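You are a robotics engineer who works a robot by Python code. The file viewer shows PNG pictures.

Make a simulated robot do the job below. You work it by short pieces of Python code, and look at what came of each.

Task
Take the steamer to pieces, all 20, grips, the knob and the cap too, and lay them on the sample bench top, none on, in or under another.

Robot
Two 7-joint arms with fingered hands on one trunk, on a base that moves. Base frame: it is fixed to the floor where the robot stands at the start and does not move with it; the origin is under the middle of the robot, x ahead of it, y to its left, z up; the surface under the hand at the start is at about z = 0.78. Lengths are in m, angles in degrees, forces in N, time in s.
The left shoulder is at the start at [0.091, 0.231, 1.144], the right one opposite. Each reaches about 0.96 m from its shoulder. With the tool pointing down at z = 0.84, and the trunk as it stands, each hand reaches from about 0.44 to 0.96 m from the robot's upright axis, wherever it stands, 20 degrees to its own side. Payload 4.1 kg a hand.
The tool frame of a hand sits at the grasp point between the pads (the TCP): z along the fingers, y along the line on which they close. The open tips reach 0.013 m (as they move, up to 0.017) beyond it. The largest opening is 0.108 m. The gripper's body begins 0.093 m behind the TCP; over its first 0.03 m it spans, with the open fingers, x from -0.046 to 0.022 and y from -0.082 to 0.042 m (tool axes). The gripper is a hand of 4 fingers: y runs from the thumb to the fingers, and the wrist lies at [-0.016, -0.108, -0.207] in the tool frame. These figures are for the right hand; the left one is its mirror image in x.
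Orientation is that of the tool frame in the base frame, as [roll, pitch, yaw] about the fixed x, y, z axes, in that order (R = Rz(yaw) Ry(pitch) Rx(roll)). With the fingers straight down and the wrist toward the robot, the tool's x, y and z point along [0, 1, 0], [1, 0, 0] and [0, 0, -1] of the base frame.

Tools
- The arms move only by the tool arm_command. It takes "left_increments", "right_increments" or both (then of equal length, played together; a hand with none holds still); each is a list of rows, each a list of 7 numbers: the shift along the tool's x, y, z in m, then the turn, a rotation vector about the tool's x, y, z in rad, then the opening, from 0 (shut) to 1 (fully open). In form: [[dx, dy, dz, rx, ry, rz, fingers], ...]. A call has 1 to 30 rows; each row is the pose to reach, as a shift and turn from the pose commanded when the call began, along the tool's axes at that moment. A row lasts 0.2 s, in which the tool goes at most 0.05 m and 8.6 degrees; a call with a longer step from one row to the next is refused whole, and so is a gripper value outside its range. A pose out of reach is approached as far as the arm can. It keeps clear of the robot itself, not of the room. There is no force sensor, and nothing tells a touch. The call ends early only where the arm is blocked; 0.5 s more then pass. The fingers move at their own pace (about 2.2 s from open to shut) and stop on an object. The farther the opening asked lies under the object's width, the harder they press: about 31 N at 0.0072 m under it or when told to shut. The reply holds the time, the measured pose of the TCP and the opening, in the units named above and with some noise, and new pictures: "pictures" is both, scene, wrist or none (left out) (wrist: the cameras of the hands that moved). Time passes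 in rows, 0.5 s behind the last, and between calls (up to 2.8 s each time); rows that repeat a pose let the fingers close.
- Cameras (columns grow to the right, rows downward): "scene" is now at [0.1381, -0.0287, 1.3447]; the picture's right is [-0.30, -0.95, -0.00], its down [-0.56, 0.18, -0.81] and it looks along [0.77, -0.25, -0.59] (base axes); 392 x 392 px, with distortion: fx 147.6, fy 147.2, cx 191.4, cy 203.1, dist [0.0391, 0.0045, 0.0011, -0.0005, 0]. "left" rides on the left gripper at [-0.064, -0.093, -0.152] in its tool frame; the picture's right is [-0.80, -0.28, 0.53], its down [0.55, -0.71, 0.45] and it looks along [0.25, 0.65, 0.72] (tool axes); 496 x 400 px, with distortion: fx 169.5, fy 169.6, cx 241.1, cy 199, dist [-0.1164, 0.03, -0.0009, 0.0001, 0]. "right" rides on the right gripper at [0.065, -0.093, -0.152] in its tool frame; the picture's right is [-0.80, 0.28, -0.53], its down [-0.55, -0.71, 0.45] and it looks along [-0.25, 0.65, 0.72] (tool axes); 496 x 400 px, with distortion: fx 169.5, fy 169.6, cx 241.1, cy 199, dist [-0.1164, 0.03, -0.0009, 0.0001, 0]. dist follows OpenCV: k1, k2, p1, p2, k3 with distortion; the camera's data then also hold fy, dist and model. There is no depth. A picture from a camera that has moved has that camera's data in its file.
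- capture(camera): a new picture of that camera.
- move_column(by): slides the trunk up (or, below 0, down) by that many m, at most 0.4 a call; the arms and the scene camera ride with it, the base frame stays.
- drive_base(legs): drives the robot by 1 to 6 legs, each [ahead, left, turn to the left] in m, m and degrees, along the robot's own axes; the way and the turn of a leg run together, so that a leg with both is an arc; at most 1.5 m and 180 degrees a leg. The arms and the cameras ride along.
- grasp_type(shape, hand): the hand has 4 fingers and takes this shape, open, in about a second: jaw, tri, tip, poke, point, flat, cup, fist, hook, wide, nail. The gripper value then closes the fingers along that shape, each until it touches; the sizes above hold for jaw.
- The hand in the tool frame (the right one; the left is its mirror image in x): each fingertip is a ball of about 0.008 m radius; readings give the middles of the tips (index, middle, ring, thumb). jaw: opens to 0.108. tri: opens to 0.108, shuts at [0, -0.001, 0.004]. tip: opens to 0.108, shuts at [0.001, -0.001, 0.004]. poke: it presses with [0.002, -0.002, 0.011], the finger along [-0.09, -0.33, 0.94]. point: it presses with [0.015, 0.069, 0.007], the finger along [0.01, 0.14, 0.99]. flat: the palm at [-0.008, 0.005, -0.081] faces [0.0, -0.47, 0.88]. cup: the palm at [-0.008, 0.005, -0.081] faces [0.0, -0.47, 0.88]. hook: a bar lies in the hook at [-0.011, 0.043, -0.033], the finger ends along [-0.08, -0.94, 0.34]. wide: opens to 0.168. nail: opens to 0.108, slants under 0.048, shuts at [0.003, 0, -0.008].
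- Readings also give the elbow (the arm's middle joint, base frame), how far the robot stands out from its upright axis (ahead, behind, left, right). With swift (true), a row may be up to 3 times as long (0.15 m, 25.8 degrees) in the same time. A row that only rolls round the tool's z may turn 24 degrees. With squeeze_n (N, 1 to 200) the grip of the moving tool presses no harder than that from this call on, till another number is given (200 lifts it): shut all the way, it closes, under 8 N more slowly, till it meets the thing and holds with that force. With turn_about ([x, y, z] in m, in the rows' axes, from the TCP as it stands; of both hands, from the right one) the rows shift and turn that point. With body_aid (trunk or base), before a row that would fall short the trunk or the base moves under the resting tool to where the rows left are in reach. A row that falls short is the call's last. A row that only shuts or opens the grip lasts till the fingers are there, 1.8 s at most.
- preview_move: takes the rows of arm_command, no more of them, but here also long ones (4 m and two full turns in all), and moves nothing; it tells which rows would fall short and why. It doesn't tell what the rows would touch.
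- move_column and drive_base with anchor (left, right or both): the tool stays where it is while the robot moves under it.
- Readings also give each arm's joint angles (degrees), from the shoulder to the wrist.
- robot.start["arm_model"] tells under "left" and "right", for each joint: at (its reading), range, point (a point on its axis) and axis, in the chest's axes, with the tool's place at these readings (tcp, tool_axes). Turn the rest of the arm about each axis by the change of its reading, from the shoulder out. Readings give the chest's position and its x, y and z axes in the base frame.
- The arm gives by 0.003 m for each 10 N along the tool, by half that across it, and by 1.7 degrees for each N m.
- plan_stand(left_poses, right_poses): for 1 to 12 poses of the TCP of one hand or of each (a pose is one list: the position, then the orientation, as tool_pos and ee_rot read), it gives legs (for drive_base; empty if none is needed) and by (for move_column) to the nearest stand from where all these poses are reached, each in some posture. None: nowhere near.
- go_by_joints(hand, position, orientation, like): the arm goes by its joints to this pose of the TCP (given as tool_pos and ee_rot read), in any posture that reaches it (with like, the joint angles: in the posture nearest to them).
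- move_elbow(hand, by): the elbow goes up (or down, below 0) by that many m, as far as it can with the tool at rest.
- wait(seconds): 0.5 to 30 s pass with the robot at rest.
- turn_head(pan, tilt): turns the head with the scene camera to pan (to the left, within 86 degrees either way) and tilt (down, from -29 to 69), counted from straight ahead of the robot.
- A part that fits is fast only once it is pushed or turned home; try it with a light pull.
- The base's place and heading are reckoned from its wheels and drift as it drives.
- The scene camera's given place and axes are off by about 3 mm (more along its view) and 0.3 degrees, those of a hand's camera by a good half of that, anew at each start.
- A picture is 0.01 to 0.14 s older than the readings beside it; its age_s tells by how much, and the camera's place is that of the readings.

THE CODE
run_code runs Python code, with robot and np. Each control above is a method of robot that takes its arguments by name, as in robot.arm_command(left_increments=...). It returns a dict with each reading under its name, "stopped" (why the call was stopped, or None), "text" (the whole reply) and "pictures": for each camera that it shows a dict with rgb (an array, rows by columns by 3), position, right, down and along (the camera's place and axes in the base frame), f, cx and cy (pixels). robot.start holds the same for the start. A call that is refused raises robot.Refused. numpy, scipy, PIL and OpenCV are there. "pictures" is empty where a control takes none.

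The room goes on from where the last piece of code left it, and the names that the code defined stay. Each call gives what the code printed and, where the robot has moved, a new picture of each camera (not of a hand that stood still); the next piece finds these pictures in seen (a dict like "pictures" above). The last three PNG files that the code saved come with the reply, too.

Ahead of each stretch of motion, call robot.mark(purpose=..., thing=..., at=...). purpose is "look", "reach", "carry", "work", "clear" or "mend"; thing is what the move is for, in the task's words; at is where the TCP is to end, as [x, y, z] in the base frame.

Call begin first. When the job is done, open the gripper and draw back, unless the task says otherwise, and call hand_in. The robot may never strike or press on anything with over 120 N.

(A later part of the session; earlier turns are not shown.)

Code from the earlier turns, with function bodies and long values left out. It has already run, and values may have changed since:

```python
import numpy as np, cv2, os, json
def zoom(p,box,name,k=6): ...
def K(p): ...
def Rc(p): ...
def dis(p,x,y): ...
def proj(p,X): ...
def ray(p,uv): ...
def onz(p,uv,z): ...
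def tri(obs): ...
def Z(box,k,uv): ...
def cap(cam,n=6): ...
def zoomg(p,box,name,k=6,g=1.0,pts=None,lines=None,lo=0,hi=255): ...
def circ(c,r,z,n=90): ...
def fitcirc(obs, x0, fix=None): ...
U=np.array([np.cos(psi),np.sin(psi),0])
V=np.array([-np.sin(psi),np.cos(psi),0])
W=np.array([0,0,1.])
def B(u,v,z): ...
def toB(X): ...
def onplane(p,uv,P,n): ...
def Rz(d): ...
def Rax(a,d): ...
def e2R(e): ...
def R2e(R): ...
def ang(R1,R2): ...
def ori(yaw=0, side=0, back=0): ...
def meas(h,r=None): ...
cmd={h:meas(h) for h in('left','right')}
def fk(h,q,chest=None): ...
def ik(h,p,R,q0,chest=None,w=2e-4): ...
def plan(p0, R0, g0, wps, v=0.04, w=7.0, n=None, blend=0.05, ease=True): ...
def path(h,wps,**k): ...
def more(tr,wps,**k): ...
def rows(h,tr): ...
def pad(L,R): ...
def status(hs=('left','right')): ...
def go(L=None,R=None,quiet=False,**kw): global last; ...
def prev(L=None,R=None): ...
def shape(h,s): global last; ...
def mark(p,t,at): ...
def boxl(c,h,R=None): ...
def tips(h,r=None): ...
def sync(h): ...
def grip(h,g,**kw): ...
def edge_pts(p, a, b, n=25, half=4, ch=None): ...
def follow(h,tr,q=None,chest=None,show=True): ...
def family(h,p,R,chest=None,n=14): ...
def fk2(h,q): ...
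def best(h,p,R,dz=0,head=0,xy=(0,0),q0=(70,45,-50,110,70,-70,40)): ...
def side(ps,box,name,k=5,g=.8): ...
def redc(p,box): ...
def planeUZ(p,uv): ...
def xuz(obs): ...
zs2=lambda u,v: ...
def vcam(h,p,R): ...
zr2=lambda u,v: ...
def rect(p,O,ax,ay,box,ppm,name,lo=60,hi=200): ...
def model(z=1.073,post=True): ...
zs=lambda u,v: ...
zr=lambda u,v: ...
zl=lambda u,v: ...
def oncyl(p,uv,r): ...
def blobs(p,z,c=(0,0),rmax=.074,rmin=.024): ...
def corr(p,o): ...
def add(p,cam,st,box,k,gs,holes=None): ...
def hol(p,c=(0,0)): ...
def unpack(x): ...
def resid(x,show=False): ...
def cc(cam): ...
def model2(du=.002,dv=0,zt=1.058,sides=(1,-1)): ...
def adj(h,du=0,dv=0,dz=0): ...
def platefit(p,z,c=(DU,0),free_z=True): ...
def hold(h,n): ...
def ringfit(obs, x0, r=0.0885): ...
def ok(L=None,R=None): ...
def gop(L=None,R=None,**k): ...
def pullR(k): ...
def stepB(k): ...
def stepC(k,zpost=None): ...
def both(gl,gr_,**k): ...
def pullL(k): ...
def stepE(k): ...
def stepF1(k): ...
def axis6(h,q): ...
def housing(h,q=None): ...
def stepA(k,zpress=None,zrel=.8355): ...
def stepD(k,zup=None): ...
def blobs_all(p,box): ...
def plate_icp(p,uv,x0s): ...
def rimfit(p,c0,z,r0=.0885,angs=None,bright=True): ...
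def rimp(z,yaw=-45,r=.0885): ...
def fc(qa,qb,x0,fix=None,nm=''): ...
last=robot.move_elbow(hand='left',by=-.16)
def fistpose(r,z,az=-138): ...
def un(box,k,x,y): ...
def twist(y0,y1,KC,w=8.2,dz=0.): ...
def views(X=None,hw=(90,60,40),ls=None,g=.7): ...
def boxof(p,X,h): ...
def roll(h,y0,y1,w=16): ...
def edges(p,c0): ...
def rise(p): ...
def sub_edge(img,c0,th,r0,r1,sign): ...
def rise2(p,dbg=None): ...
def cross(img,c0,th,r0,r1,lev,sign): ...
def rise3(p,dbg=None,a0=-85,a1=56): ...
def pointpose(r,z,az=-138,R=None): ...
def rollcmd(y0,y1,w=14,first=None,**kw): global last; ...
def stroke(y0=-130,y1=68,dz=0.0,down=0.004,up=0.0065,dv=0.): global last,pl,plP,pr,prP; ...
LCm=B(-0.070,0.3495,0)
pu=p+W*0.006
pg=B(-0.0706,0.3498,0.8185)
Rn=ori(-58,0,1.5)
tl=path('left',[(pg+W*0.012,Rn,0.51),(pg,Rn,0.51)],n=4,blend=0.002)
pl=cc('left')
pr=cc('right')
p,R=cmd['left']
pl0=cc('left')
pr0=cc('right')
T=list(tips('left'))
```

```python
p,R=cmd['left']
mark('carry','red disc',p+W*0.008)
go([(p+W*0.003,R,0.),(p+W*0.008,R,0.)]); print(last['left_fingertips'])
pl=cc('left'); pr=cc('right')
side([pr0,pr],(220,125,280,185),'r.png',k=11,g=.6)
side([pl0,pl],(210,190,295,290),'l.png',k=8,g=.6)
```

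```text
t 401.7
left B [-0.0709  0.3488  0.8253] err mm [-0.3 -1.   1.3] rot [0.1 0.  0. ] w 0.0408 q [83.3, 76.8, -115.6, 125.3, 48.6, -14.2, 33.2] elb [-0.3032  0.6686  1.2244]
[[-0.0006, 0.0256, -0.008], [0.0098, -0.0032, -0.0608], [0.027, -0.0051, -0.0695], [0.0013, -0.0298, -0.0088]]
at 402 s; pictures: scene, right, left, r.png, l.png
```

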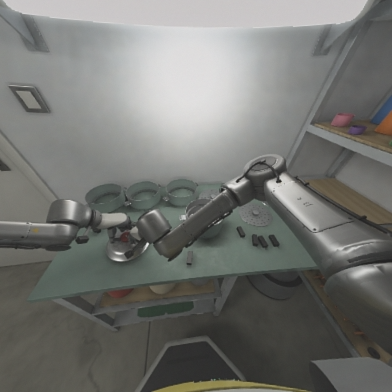

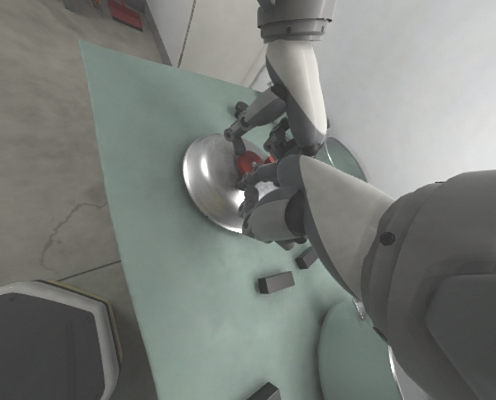

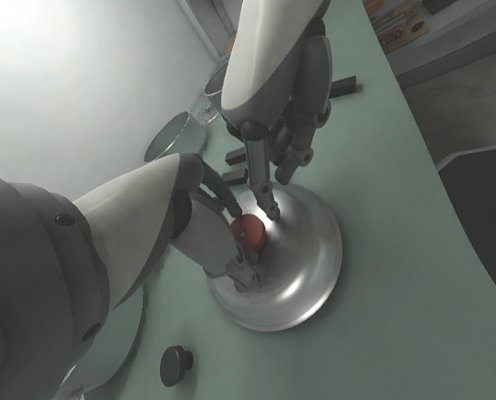

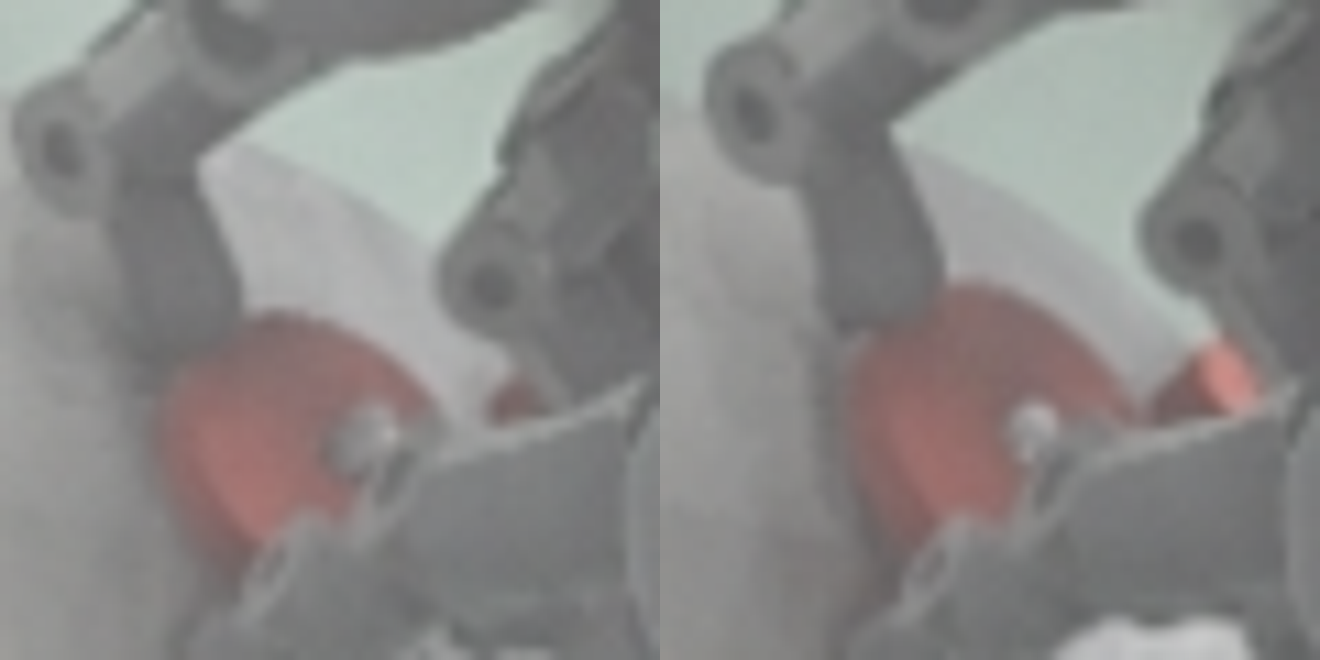

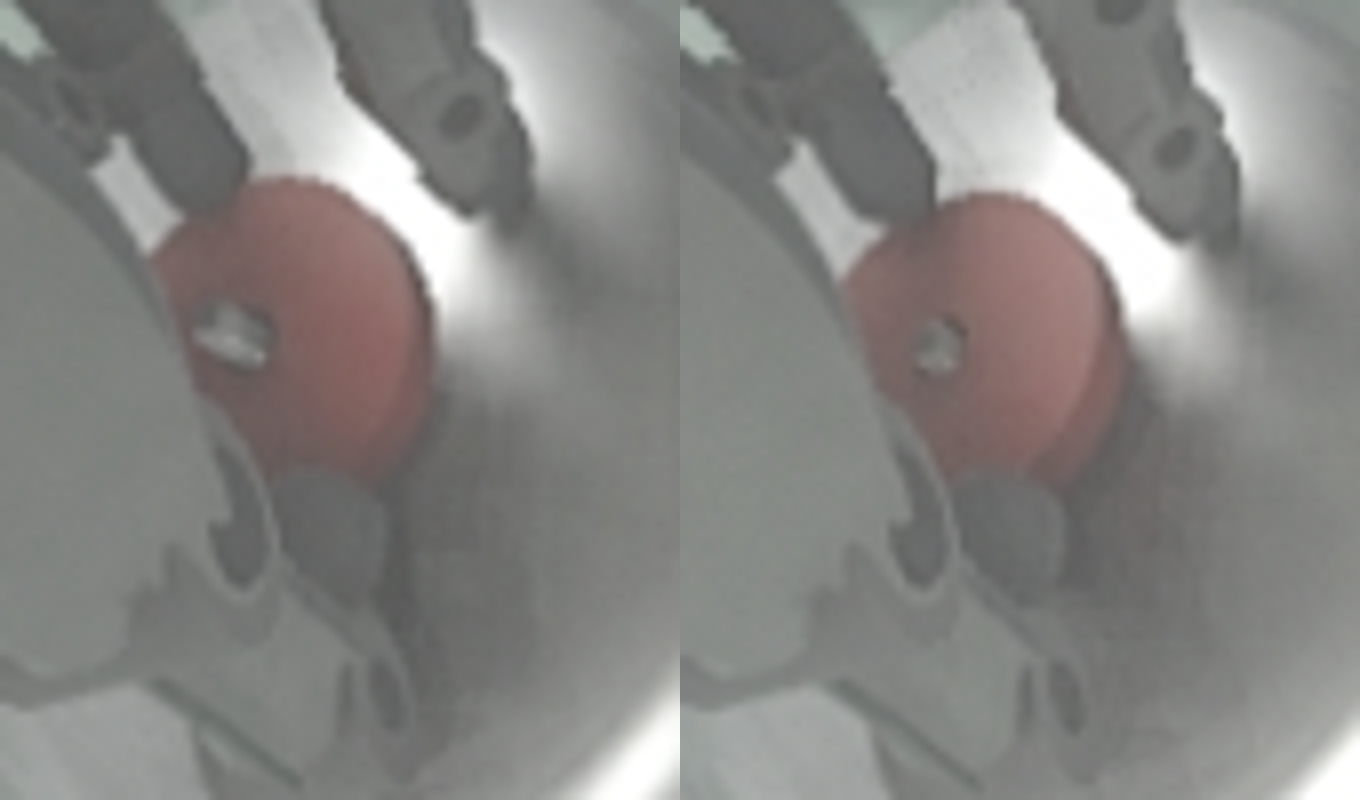

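```python
p,R=cmd['left']
PD=B(-0.085,0.515,0.7825)
tl=[(p+W*0.007,R,0.),(p+W*0.014,R,0.)]
go(tl,quiet=True); print(last['left_width'])
assert last['left_width']>0.036
tl=path('left',[(B(-0.075,0.41,0.838),None,None),(B(-0.084,0.505,0.806),None,None),(PD+W*0.006,None,None)],v=0.03,blend=0.02)
tl=more(tl,[(PD,None,None)],n=1)
mark('carry','red disc',PD)
gop(tl); print(last['left_fingertips'],[toB(x) for x in tips('left')])
pl=cc('left'); pr=cc('right'); ps=cc('scene')
views(X=PD,hw=(70,50,50))
```

```text
0.0299
Traceback (most recent call last):
  File "code146", line 5, in <module>
    assert last['left_width']>0.036
           ^^^^^^^^^^^^^^^^^^^^^^^^
AssertionError
at 403 s; pictures: scene, right, left
```

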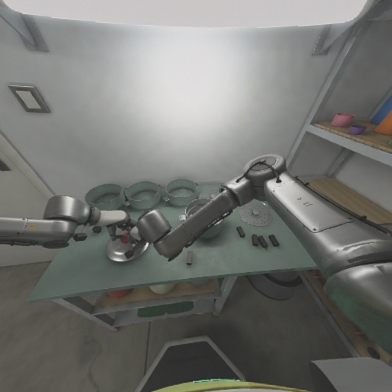

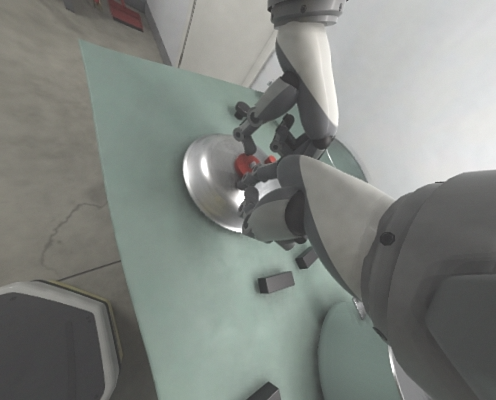

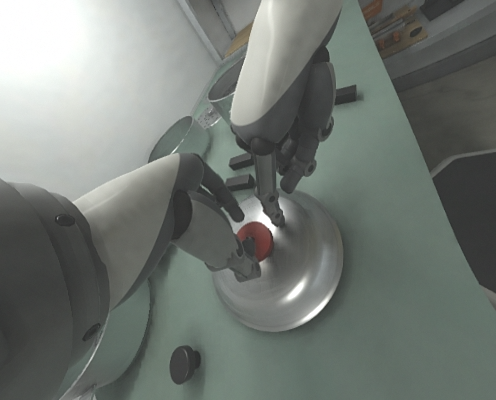

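```python
pl=cc('left'); pr=cc('right')
side([pr],(220,125,280,185),'s.png',k=11,g=.6)
pg=B(-0.0700,0.3495,0.8238)
mark('mend','red disc',pg)
shape('left','tri')
tl=path('left',[(pg+W*0.011,ori(-58,0,1.5),0.55)],n=4); tl=more(tl,[(pg,None,0.54)],n=2)
go(tl,squeeze_n=12)
print(last['left_fingertips'],[toB(x) for x in tips('left')],toB(tips('right')[0]))
pl=cc('left'); pr=cc('right')
T=list(tips('left'))+[tips('right')[0]]
zoomg(pr,(220,125,280,195),'r.png',k=13,g=.6,pts=T,lines=[circ(LCm,.0238,.8225)])
zoomg(pl,(210,190,295,290),'l.png',k=10,g=.6,pts=T,lines=[circ(LCm,.0238,.8225)])
```

```text
tri 0.1041 [[-0.0088, 0.0591, 0.0045], [0.0101, 0.0594, 0.0034], [0.0268, -0.0069, -0.0599], [0.0068, -0.0574, 0.0033]]
t 407.1
left B [-0.0701  0.3472  0.8286] err mm [-0.1 -2.3  4.8] rot [0.5 0.2 0.1] w 0.0592 q [84.4, 76.6, -116.1, 125.7, 49.8, -14.8, 32.7] elb [-0.3075  0.6666  1.2289]
[[-0.0092, 0.0375, 0.0041], [0.0104, 0.0365, 0.0043], [0.0265, -0.0083, -0.0598], [0.0043, -0.038, 0.0034]] [array([-0.0579,  0.3105,  0.8252]), array([-0.0419,  0.3218,  0.8249]), array([-0.0526,  0.3692,  0.8882]), array([-0.0866,  0.3817,  0.8245])] [-0.0988  0.3231  0.8228]
at 407 s; pictures: scene, right, left, s.png, r.png, l.png
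```

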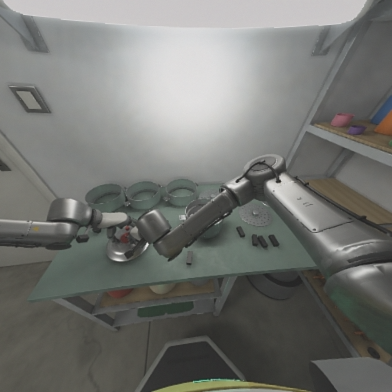

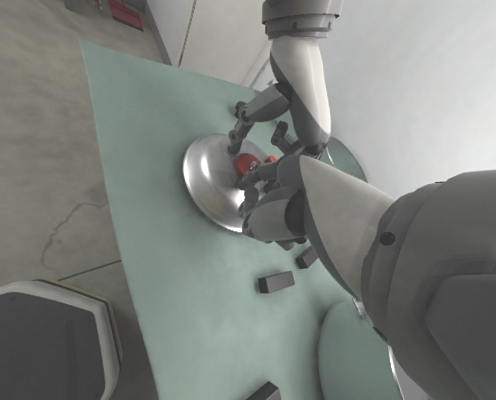

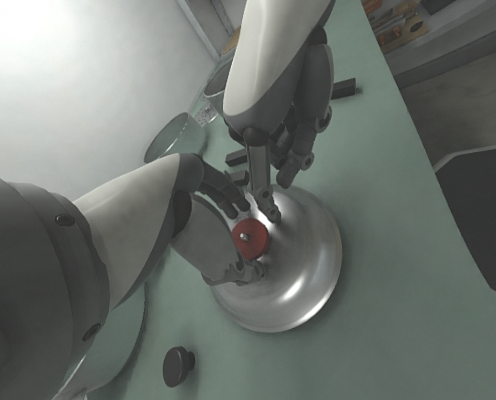

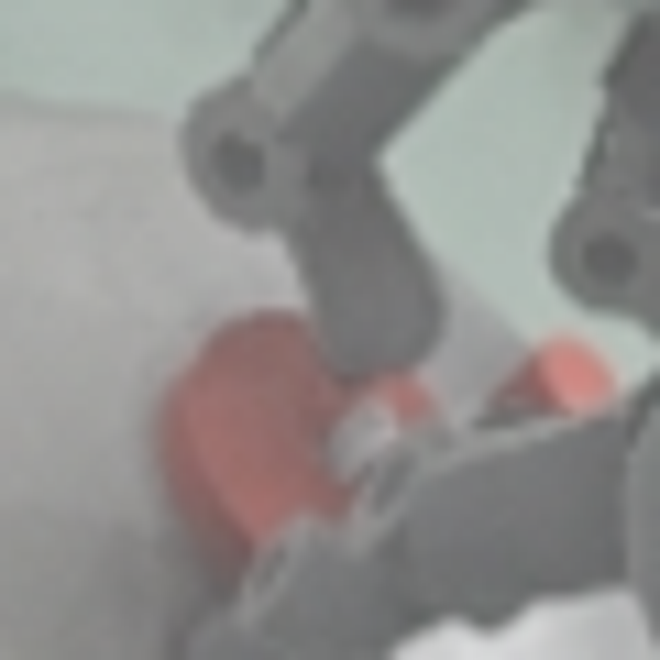

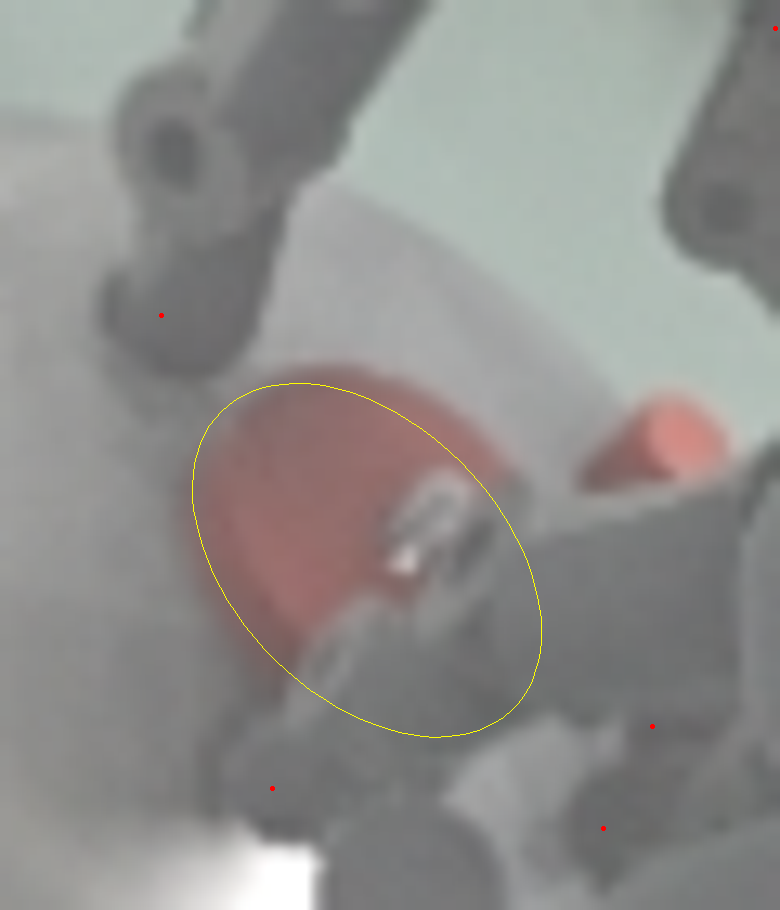

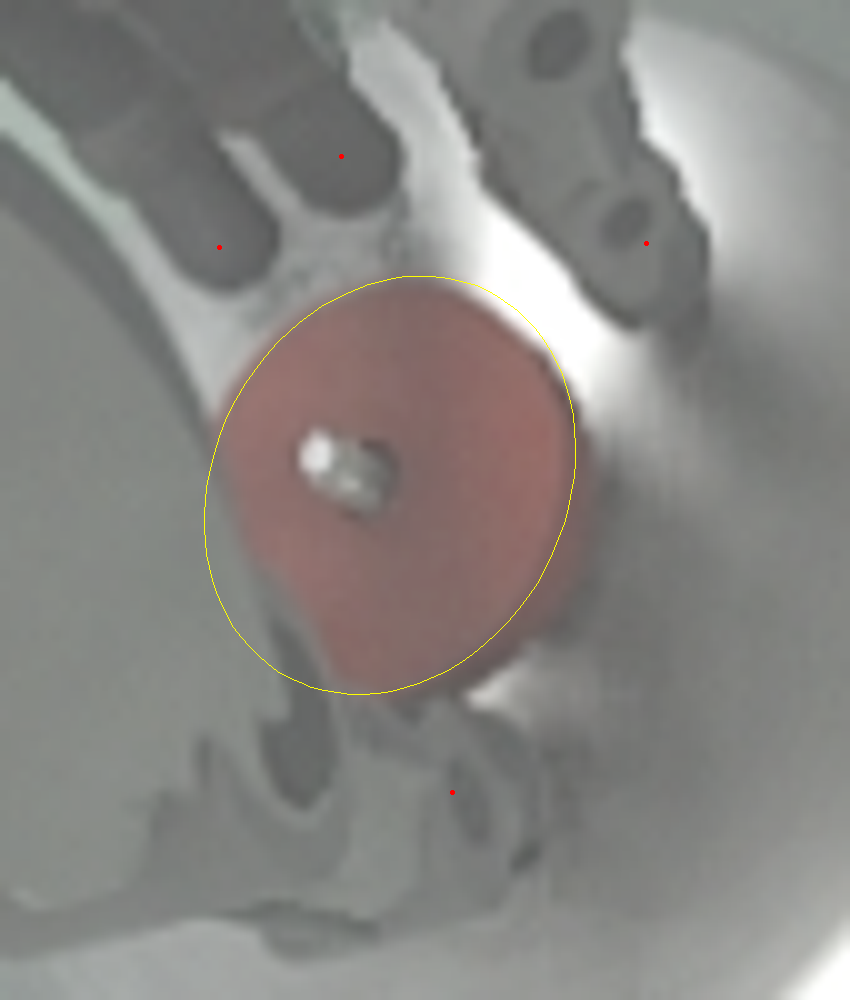

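```python
DC=B(-0.0695,0.3503,0)
pR,RR=cmd['right']; tp=np.array(last['right_fingertips'][0]); print(tp,toB(pR+RR@tp))
dirR=U*np.cos(np.radians(-138))+V*np.sin(np.radians(-138))
off=U*0.0005+V*0.001
def rp(r,z): return DC+dirR*r+W*z-RR@tp+off
trr=[(rp(0.038,0.8225),RR,0.),(rp(0.032,0.8232),RR,0.),(rp(0.027,0.8232),RR,0.)]
mark('work','red disc',rp(0.027,0.831))
go(R=trr); print(last['right_fingertips'][0],toB(tips('right')[0]),np.linalg.norm((tips('right')[0]-DC)[:2]))
pl0=cc('left'); pr0=cc('right')
T=list(tips('left'))+[tips('right')[0]]
zoomg(pr0,(220,125,280,195),'r.png',k=13,g=.6,pts=T)
zoomg(pl0,(210,190,295,290),'l.png',k=10,g=.6,pts=T)
```

```text
[ 0.0152  0.0668 -0.0005] [-0.0997  0.3243  0.8151]
t 408.2
right B [-0.1296  0.2774  0.8301] err mm [-1.3  0.   1.6] rot [ 0.1 -0.3 -0.1] w 0.1038 q [86.6, 21.9, -98.2, 116.1, 41.0, -61.7, 86.8] elb [-0.1399 -0.1222  1.1394]
[0.0142, 0.0595, 0.0013] [-0.0951  0.3275  0.8239] 0.03425403884390558
at 408 s; pictures: scene, right, r.png, l.png
```

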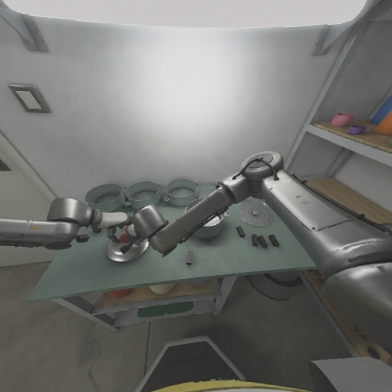

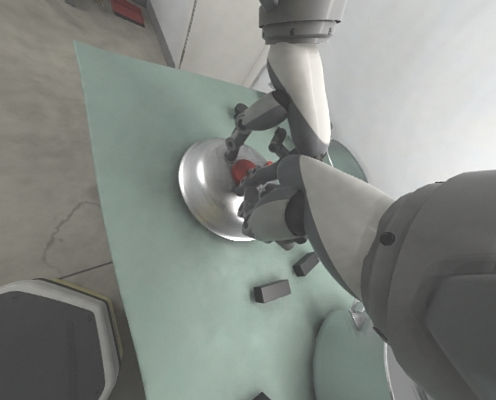

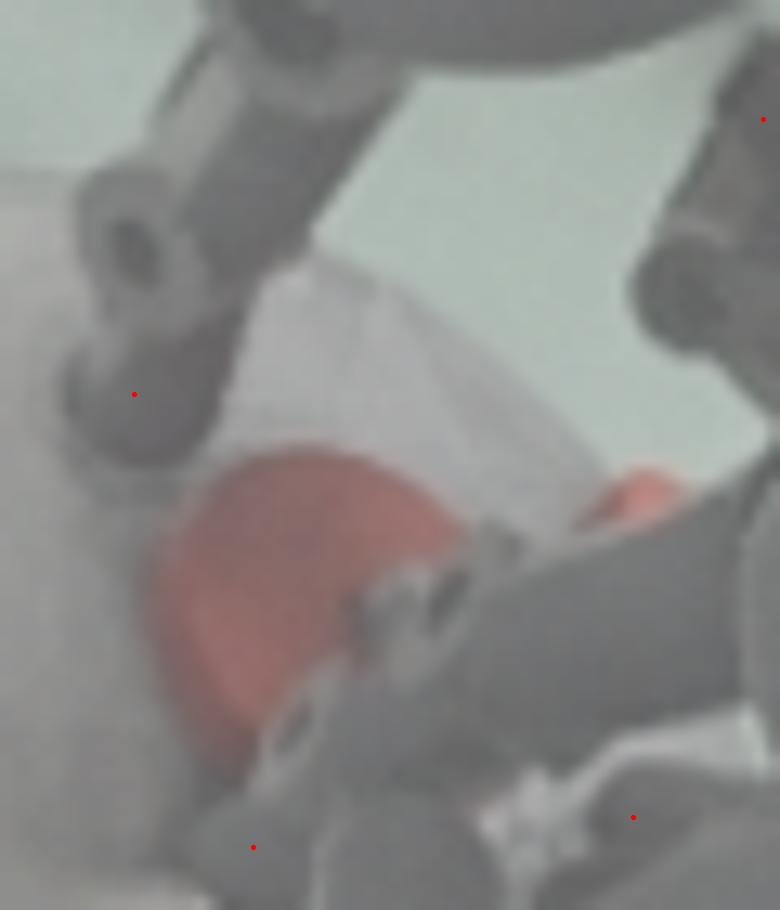

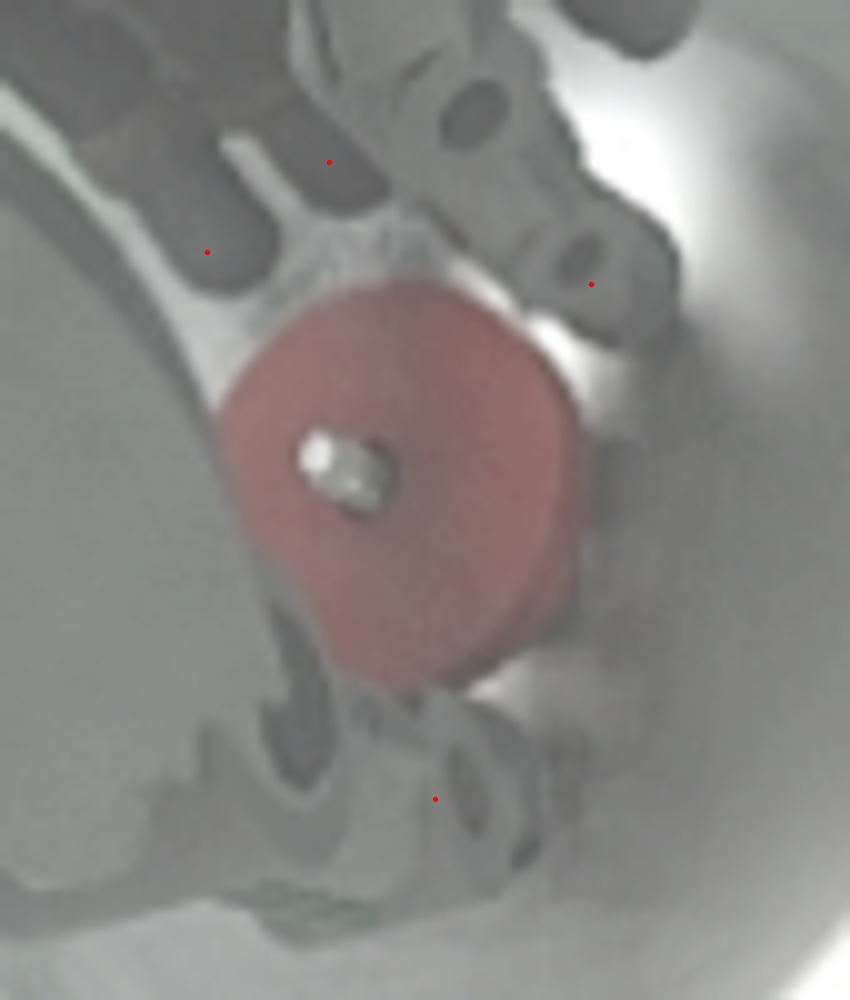

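```python
trr=[(rp(0.0255,0.8242),RR,0.),(rp(0.0245,0.8244),RR,0.)]
go(R=trr); print(last['right_fingertips'][0],toB(tips('right')[0]),np.linalg.norm((tips('right')[0]-DC)[:2])); status(['left'])
pl0=cc('left'); pr0=cc('right')
T=list(tips('left'))+[tips('right')[0]]
zoomg(pr0,(220,125,280,195),'r.png',k=13,g=.6,pts=T)
zoomg(pl0,(210,190,295,290),'l.png',k=10,g=.6,pts=T)
```

```text
t 409.1
right B [-0.1277  0.2788  0.8298] err mm [-1.2 -0.3  0.1] rot [-0.2 -0.  -0.1] w 0.1038 q [86.8, 21.8, -98.2, 115.6, 41.8, -61.4, 86.3] elb [-0.1428 -0.1197  1.1444]
[0.0143, 0.0627, 0.0011] [-0.0908  0.3311  0.8231] 0.0287301031722731
left B [-0.0702  0.3477  0.8281] err mm [-0.2 -1.8  4.3] rot [0.6 0.1 0. ] w 0.058 q [84.5, 76.6, -116.2, 125.7, 49.8, -14.9, 32.6] elb [-0.3015  0.6648  1.2264]
at 409 s; pictures: scene, r.png, l.png
```

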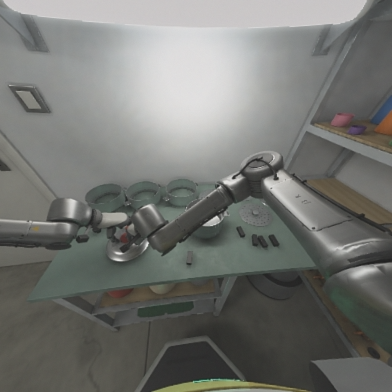

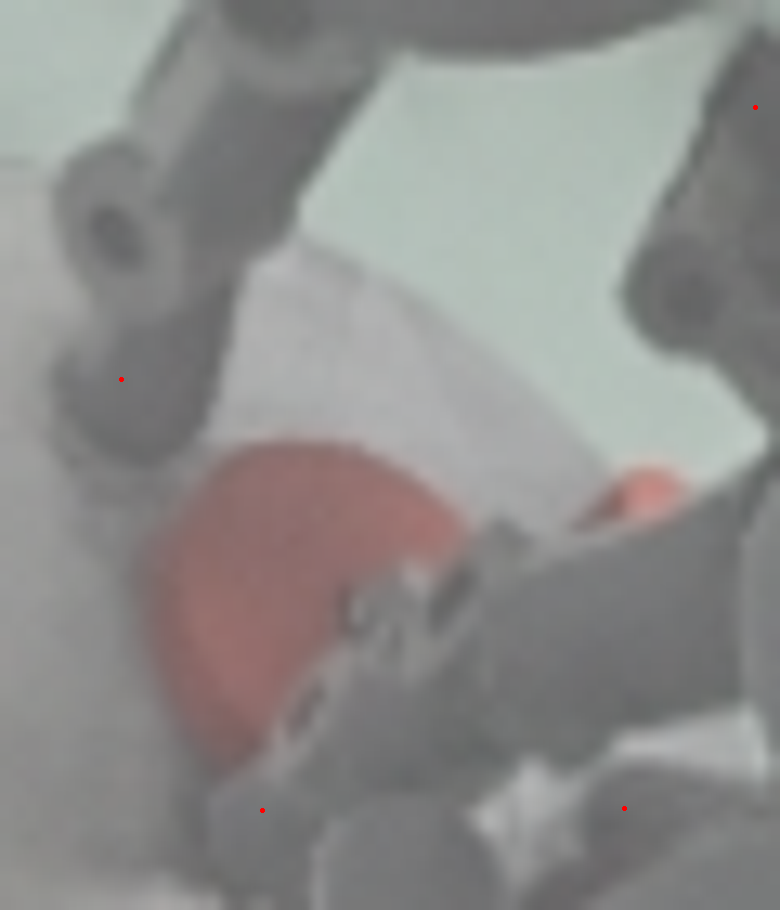

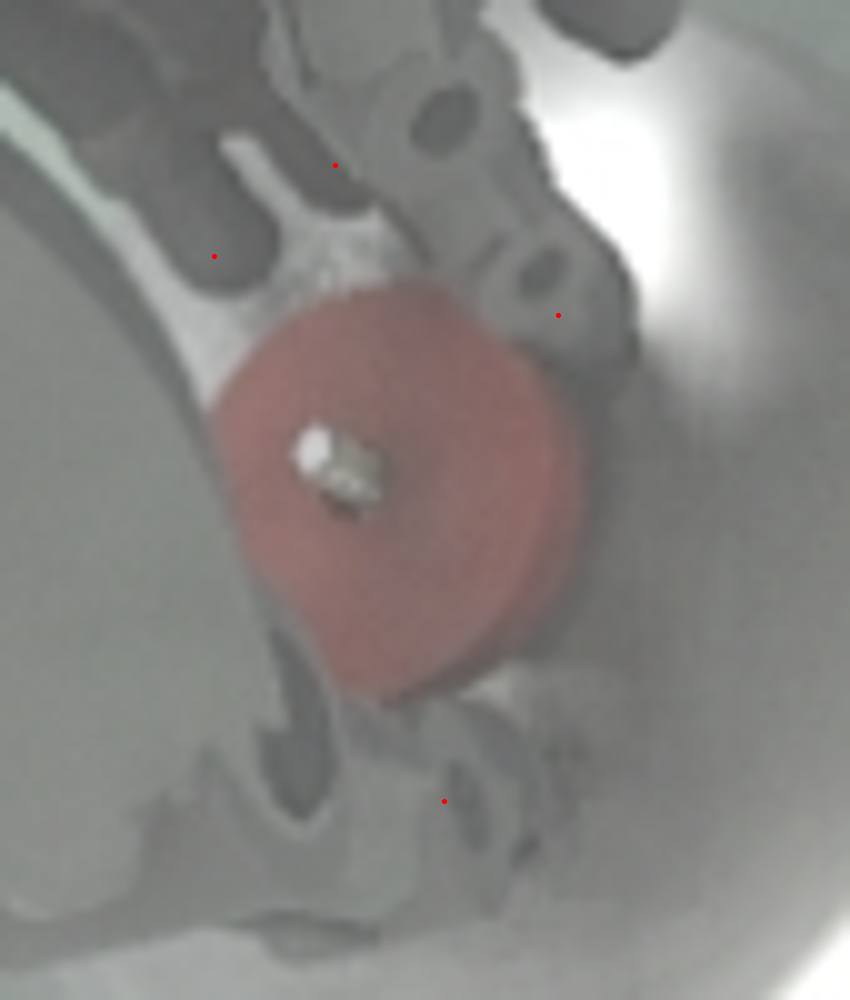

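```python
trr=[(rp(0.0245,0.8275),RR,0.),(rp(0.0245,0.8315),RR,0.)]
go(R=trr); print(last['right_fingertips'][0],toB(tips('right')[0]),np.linalg.norm((tips('right')[0]-DC)[:2]))
pl=cc('left'); pr=cc('right')
side([pr0,pr],(220,125,280,200),'r.png',k=11,g=.6)
side([pl0,pl],(210,190,295,290),'l.png',k=8,g=.6)
```

```text
t 410.1
right B [-0.1284  0.2781  0.8363] err mm [-1.9 -0.9 -0.5] rot [-0.2  0.2 -0. ] w 0.1038 q [87.4, 22.0, -97.6, 116.0, 42.9, -61.7, 85.9] elb [-0.1392 -0.1224  1.1473]
[0.0148, 0.0681, -0.0006] [-0.0878  0.3345  0.8306] 0.024192299414945963
at 410 s; pictures: scene, right, r.png, l.png
```

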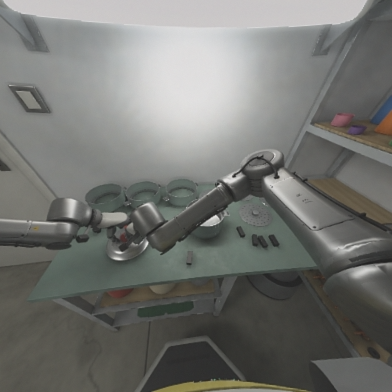

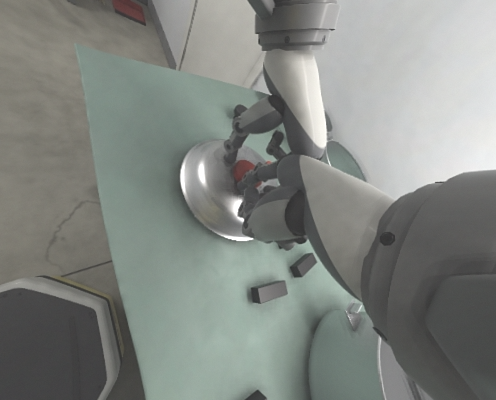

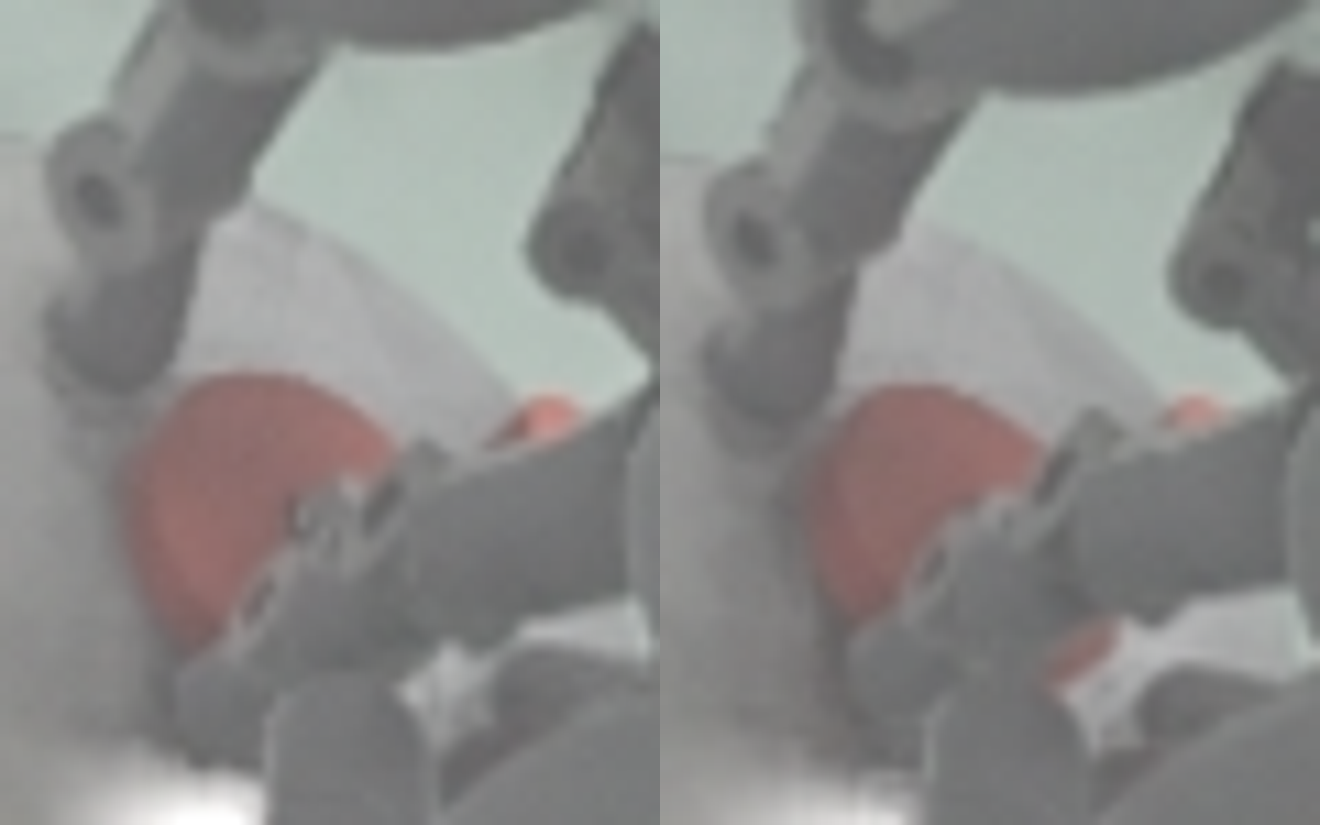

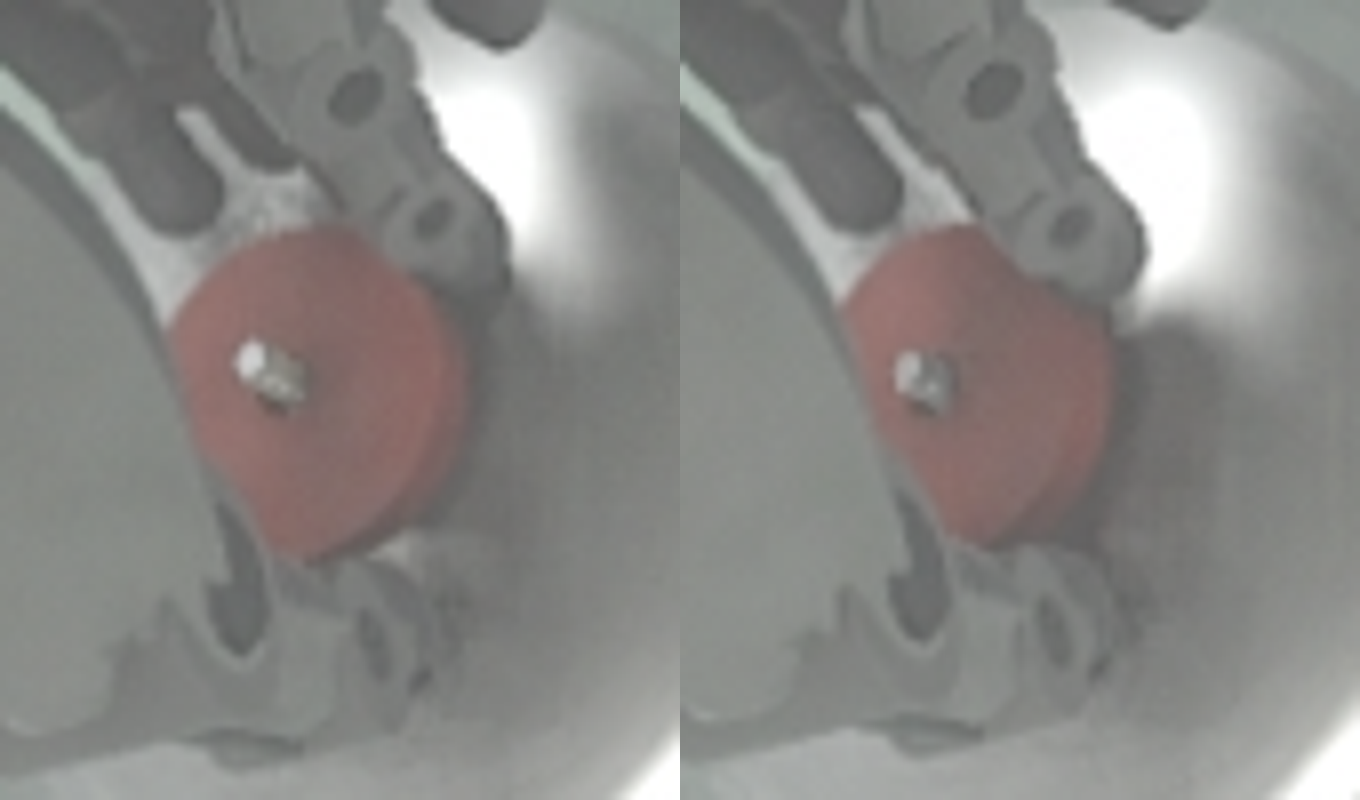

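```python
mark('reach','red disc',cmd['left'][0])
grip('left',0.0); print(last['left_fingertips'],[toB(x) for x in tips('left')])
pl0,pr0=pl,pr
pl=cc('left'); pr=cc('right')
side([pr0,pr],(220,125,280,200),'r.png',k=11,g=.6)
side([pl0,pl],(210,190,295,290),'l.png',k=8,g=.6)
```

```text
t 413.1
left B [-0.0702  0.3477  0.8289] err mm [-0.2 -1.8  5.1] rot [0.6 0.1 0. ] w 0.0386 q [84.8, 76.6, -116.4, 125.8, 50.1, -14.9, 32.5] elb [-0.304   0.6682  1.2288]
[[-0.0094, 0.0214, 0.0035], [0.0097, 0.0288, 0.0048], [0.0271, -0.007, -0.0627], [0.0009, -0.0296, 0.0026]] [array([-0.0668,  0.3245,  0.8257]), array([-0.0467,  0.3284,  0.8246]), array([-0.0516,  0.3688,  0.8915]), array([-0.0851,  0.3733,  0.8258])]
at 413 s; pictures: scene, left, r.png, l.png
```

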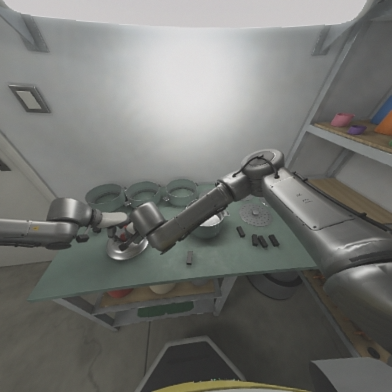

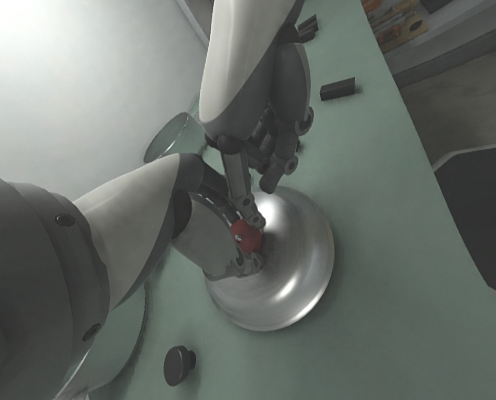

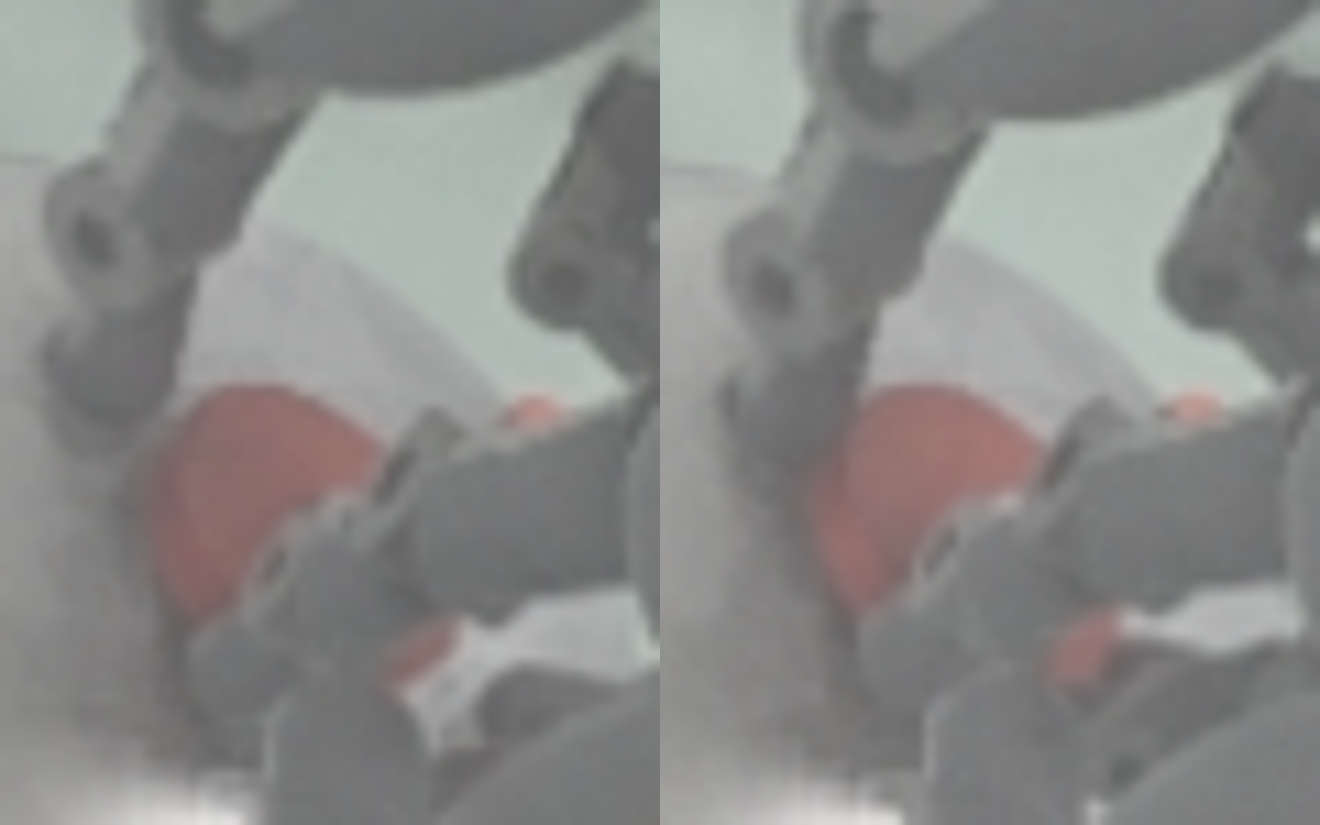

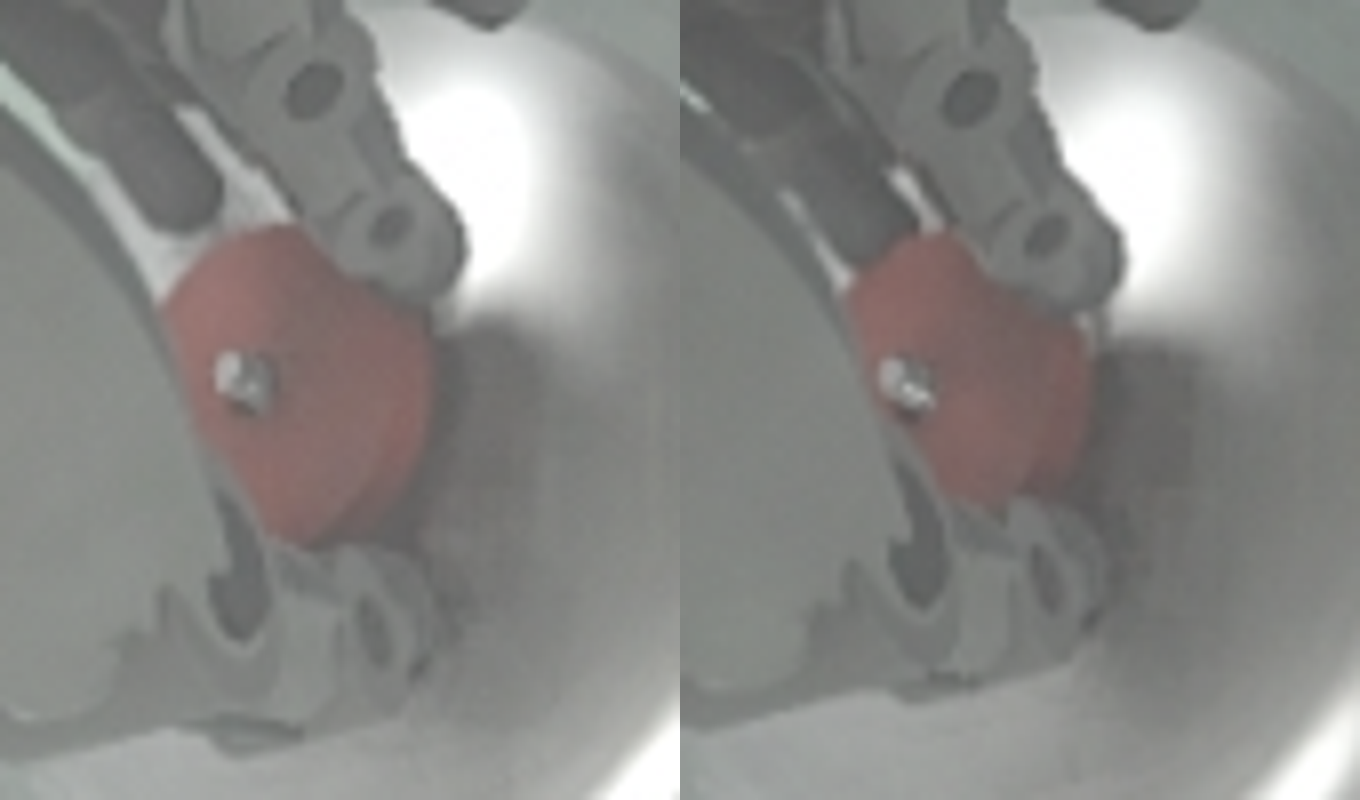

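```python
p,R=cmd['left']
trr=[(rp(0.033,0.831),RR,0.),(rp(0.039,0.825),RR,0.),(rp(0.039,0.818),RR,0.)]
tl=hold('left',2)+[(p+W*0.003,R,0.),(p+W*0.008,R,0.),(p+W*0.013,R,0.)]
mark('carry','red disc',tl[-1][0])
go(tl,trr); print(last['left_fingertips'],[toB(x) for x in tips('left')])
pl0,pr0=pl,pr
pl=cc('left'); pr=cc('right')
side([pr0,pr],(220,125,280,200),'r.png',k=11,g=.6)
side([pl0,pl],(210,190,295,290),'l.png',k=8,g=.6)
```

```text
t 414.6
left B [-0.0697  0.3481  0.8375] err mm [ 0.3 -1.4  0.7] rot [-0.  -0.   0.1] w 0.0368 q [86.0, 77.5, -116.8, 126.5, 51.2, -14.5, 32.0] elb [-0.3068  0.6642  1.2351]
right B [-0.1378  0.2697  0.8261] err mm [-0.5  0.3  2.8] rot [ 0.5 -0.7 -0.3] w 0.0 q [85.7, 22.8, -99.0, 118.2, 38.4, -62.4, 88.6] elb [-0.1415 -0.1267  1.1363]
[[-0.0094, 0.0214, 0.0035], [0.0097, 0.0288, 0.0048], [0.0272, -0.0055, -0.0709], [0.0026, -0.0284, 0.0034]] [array([-0.0662,  0.3249,  0.8346]), array([-0.0461,  0.3287,  0.8335]), array([-0.0505,  0.3687,  0.9082]), array([-0.0825,  0.3734,  0.8334])]
at 415 s; pictures: scene, right, left, r.png, l.png
```

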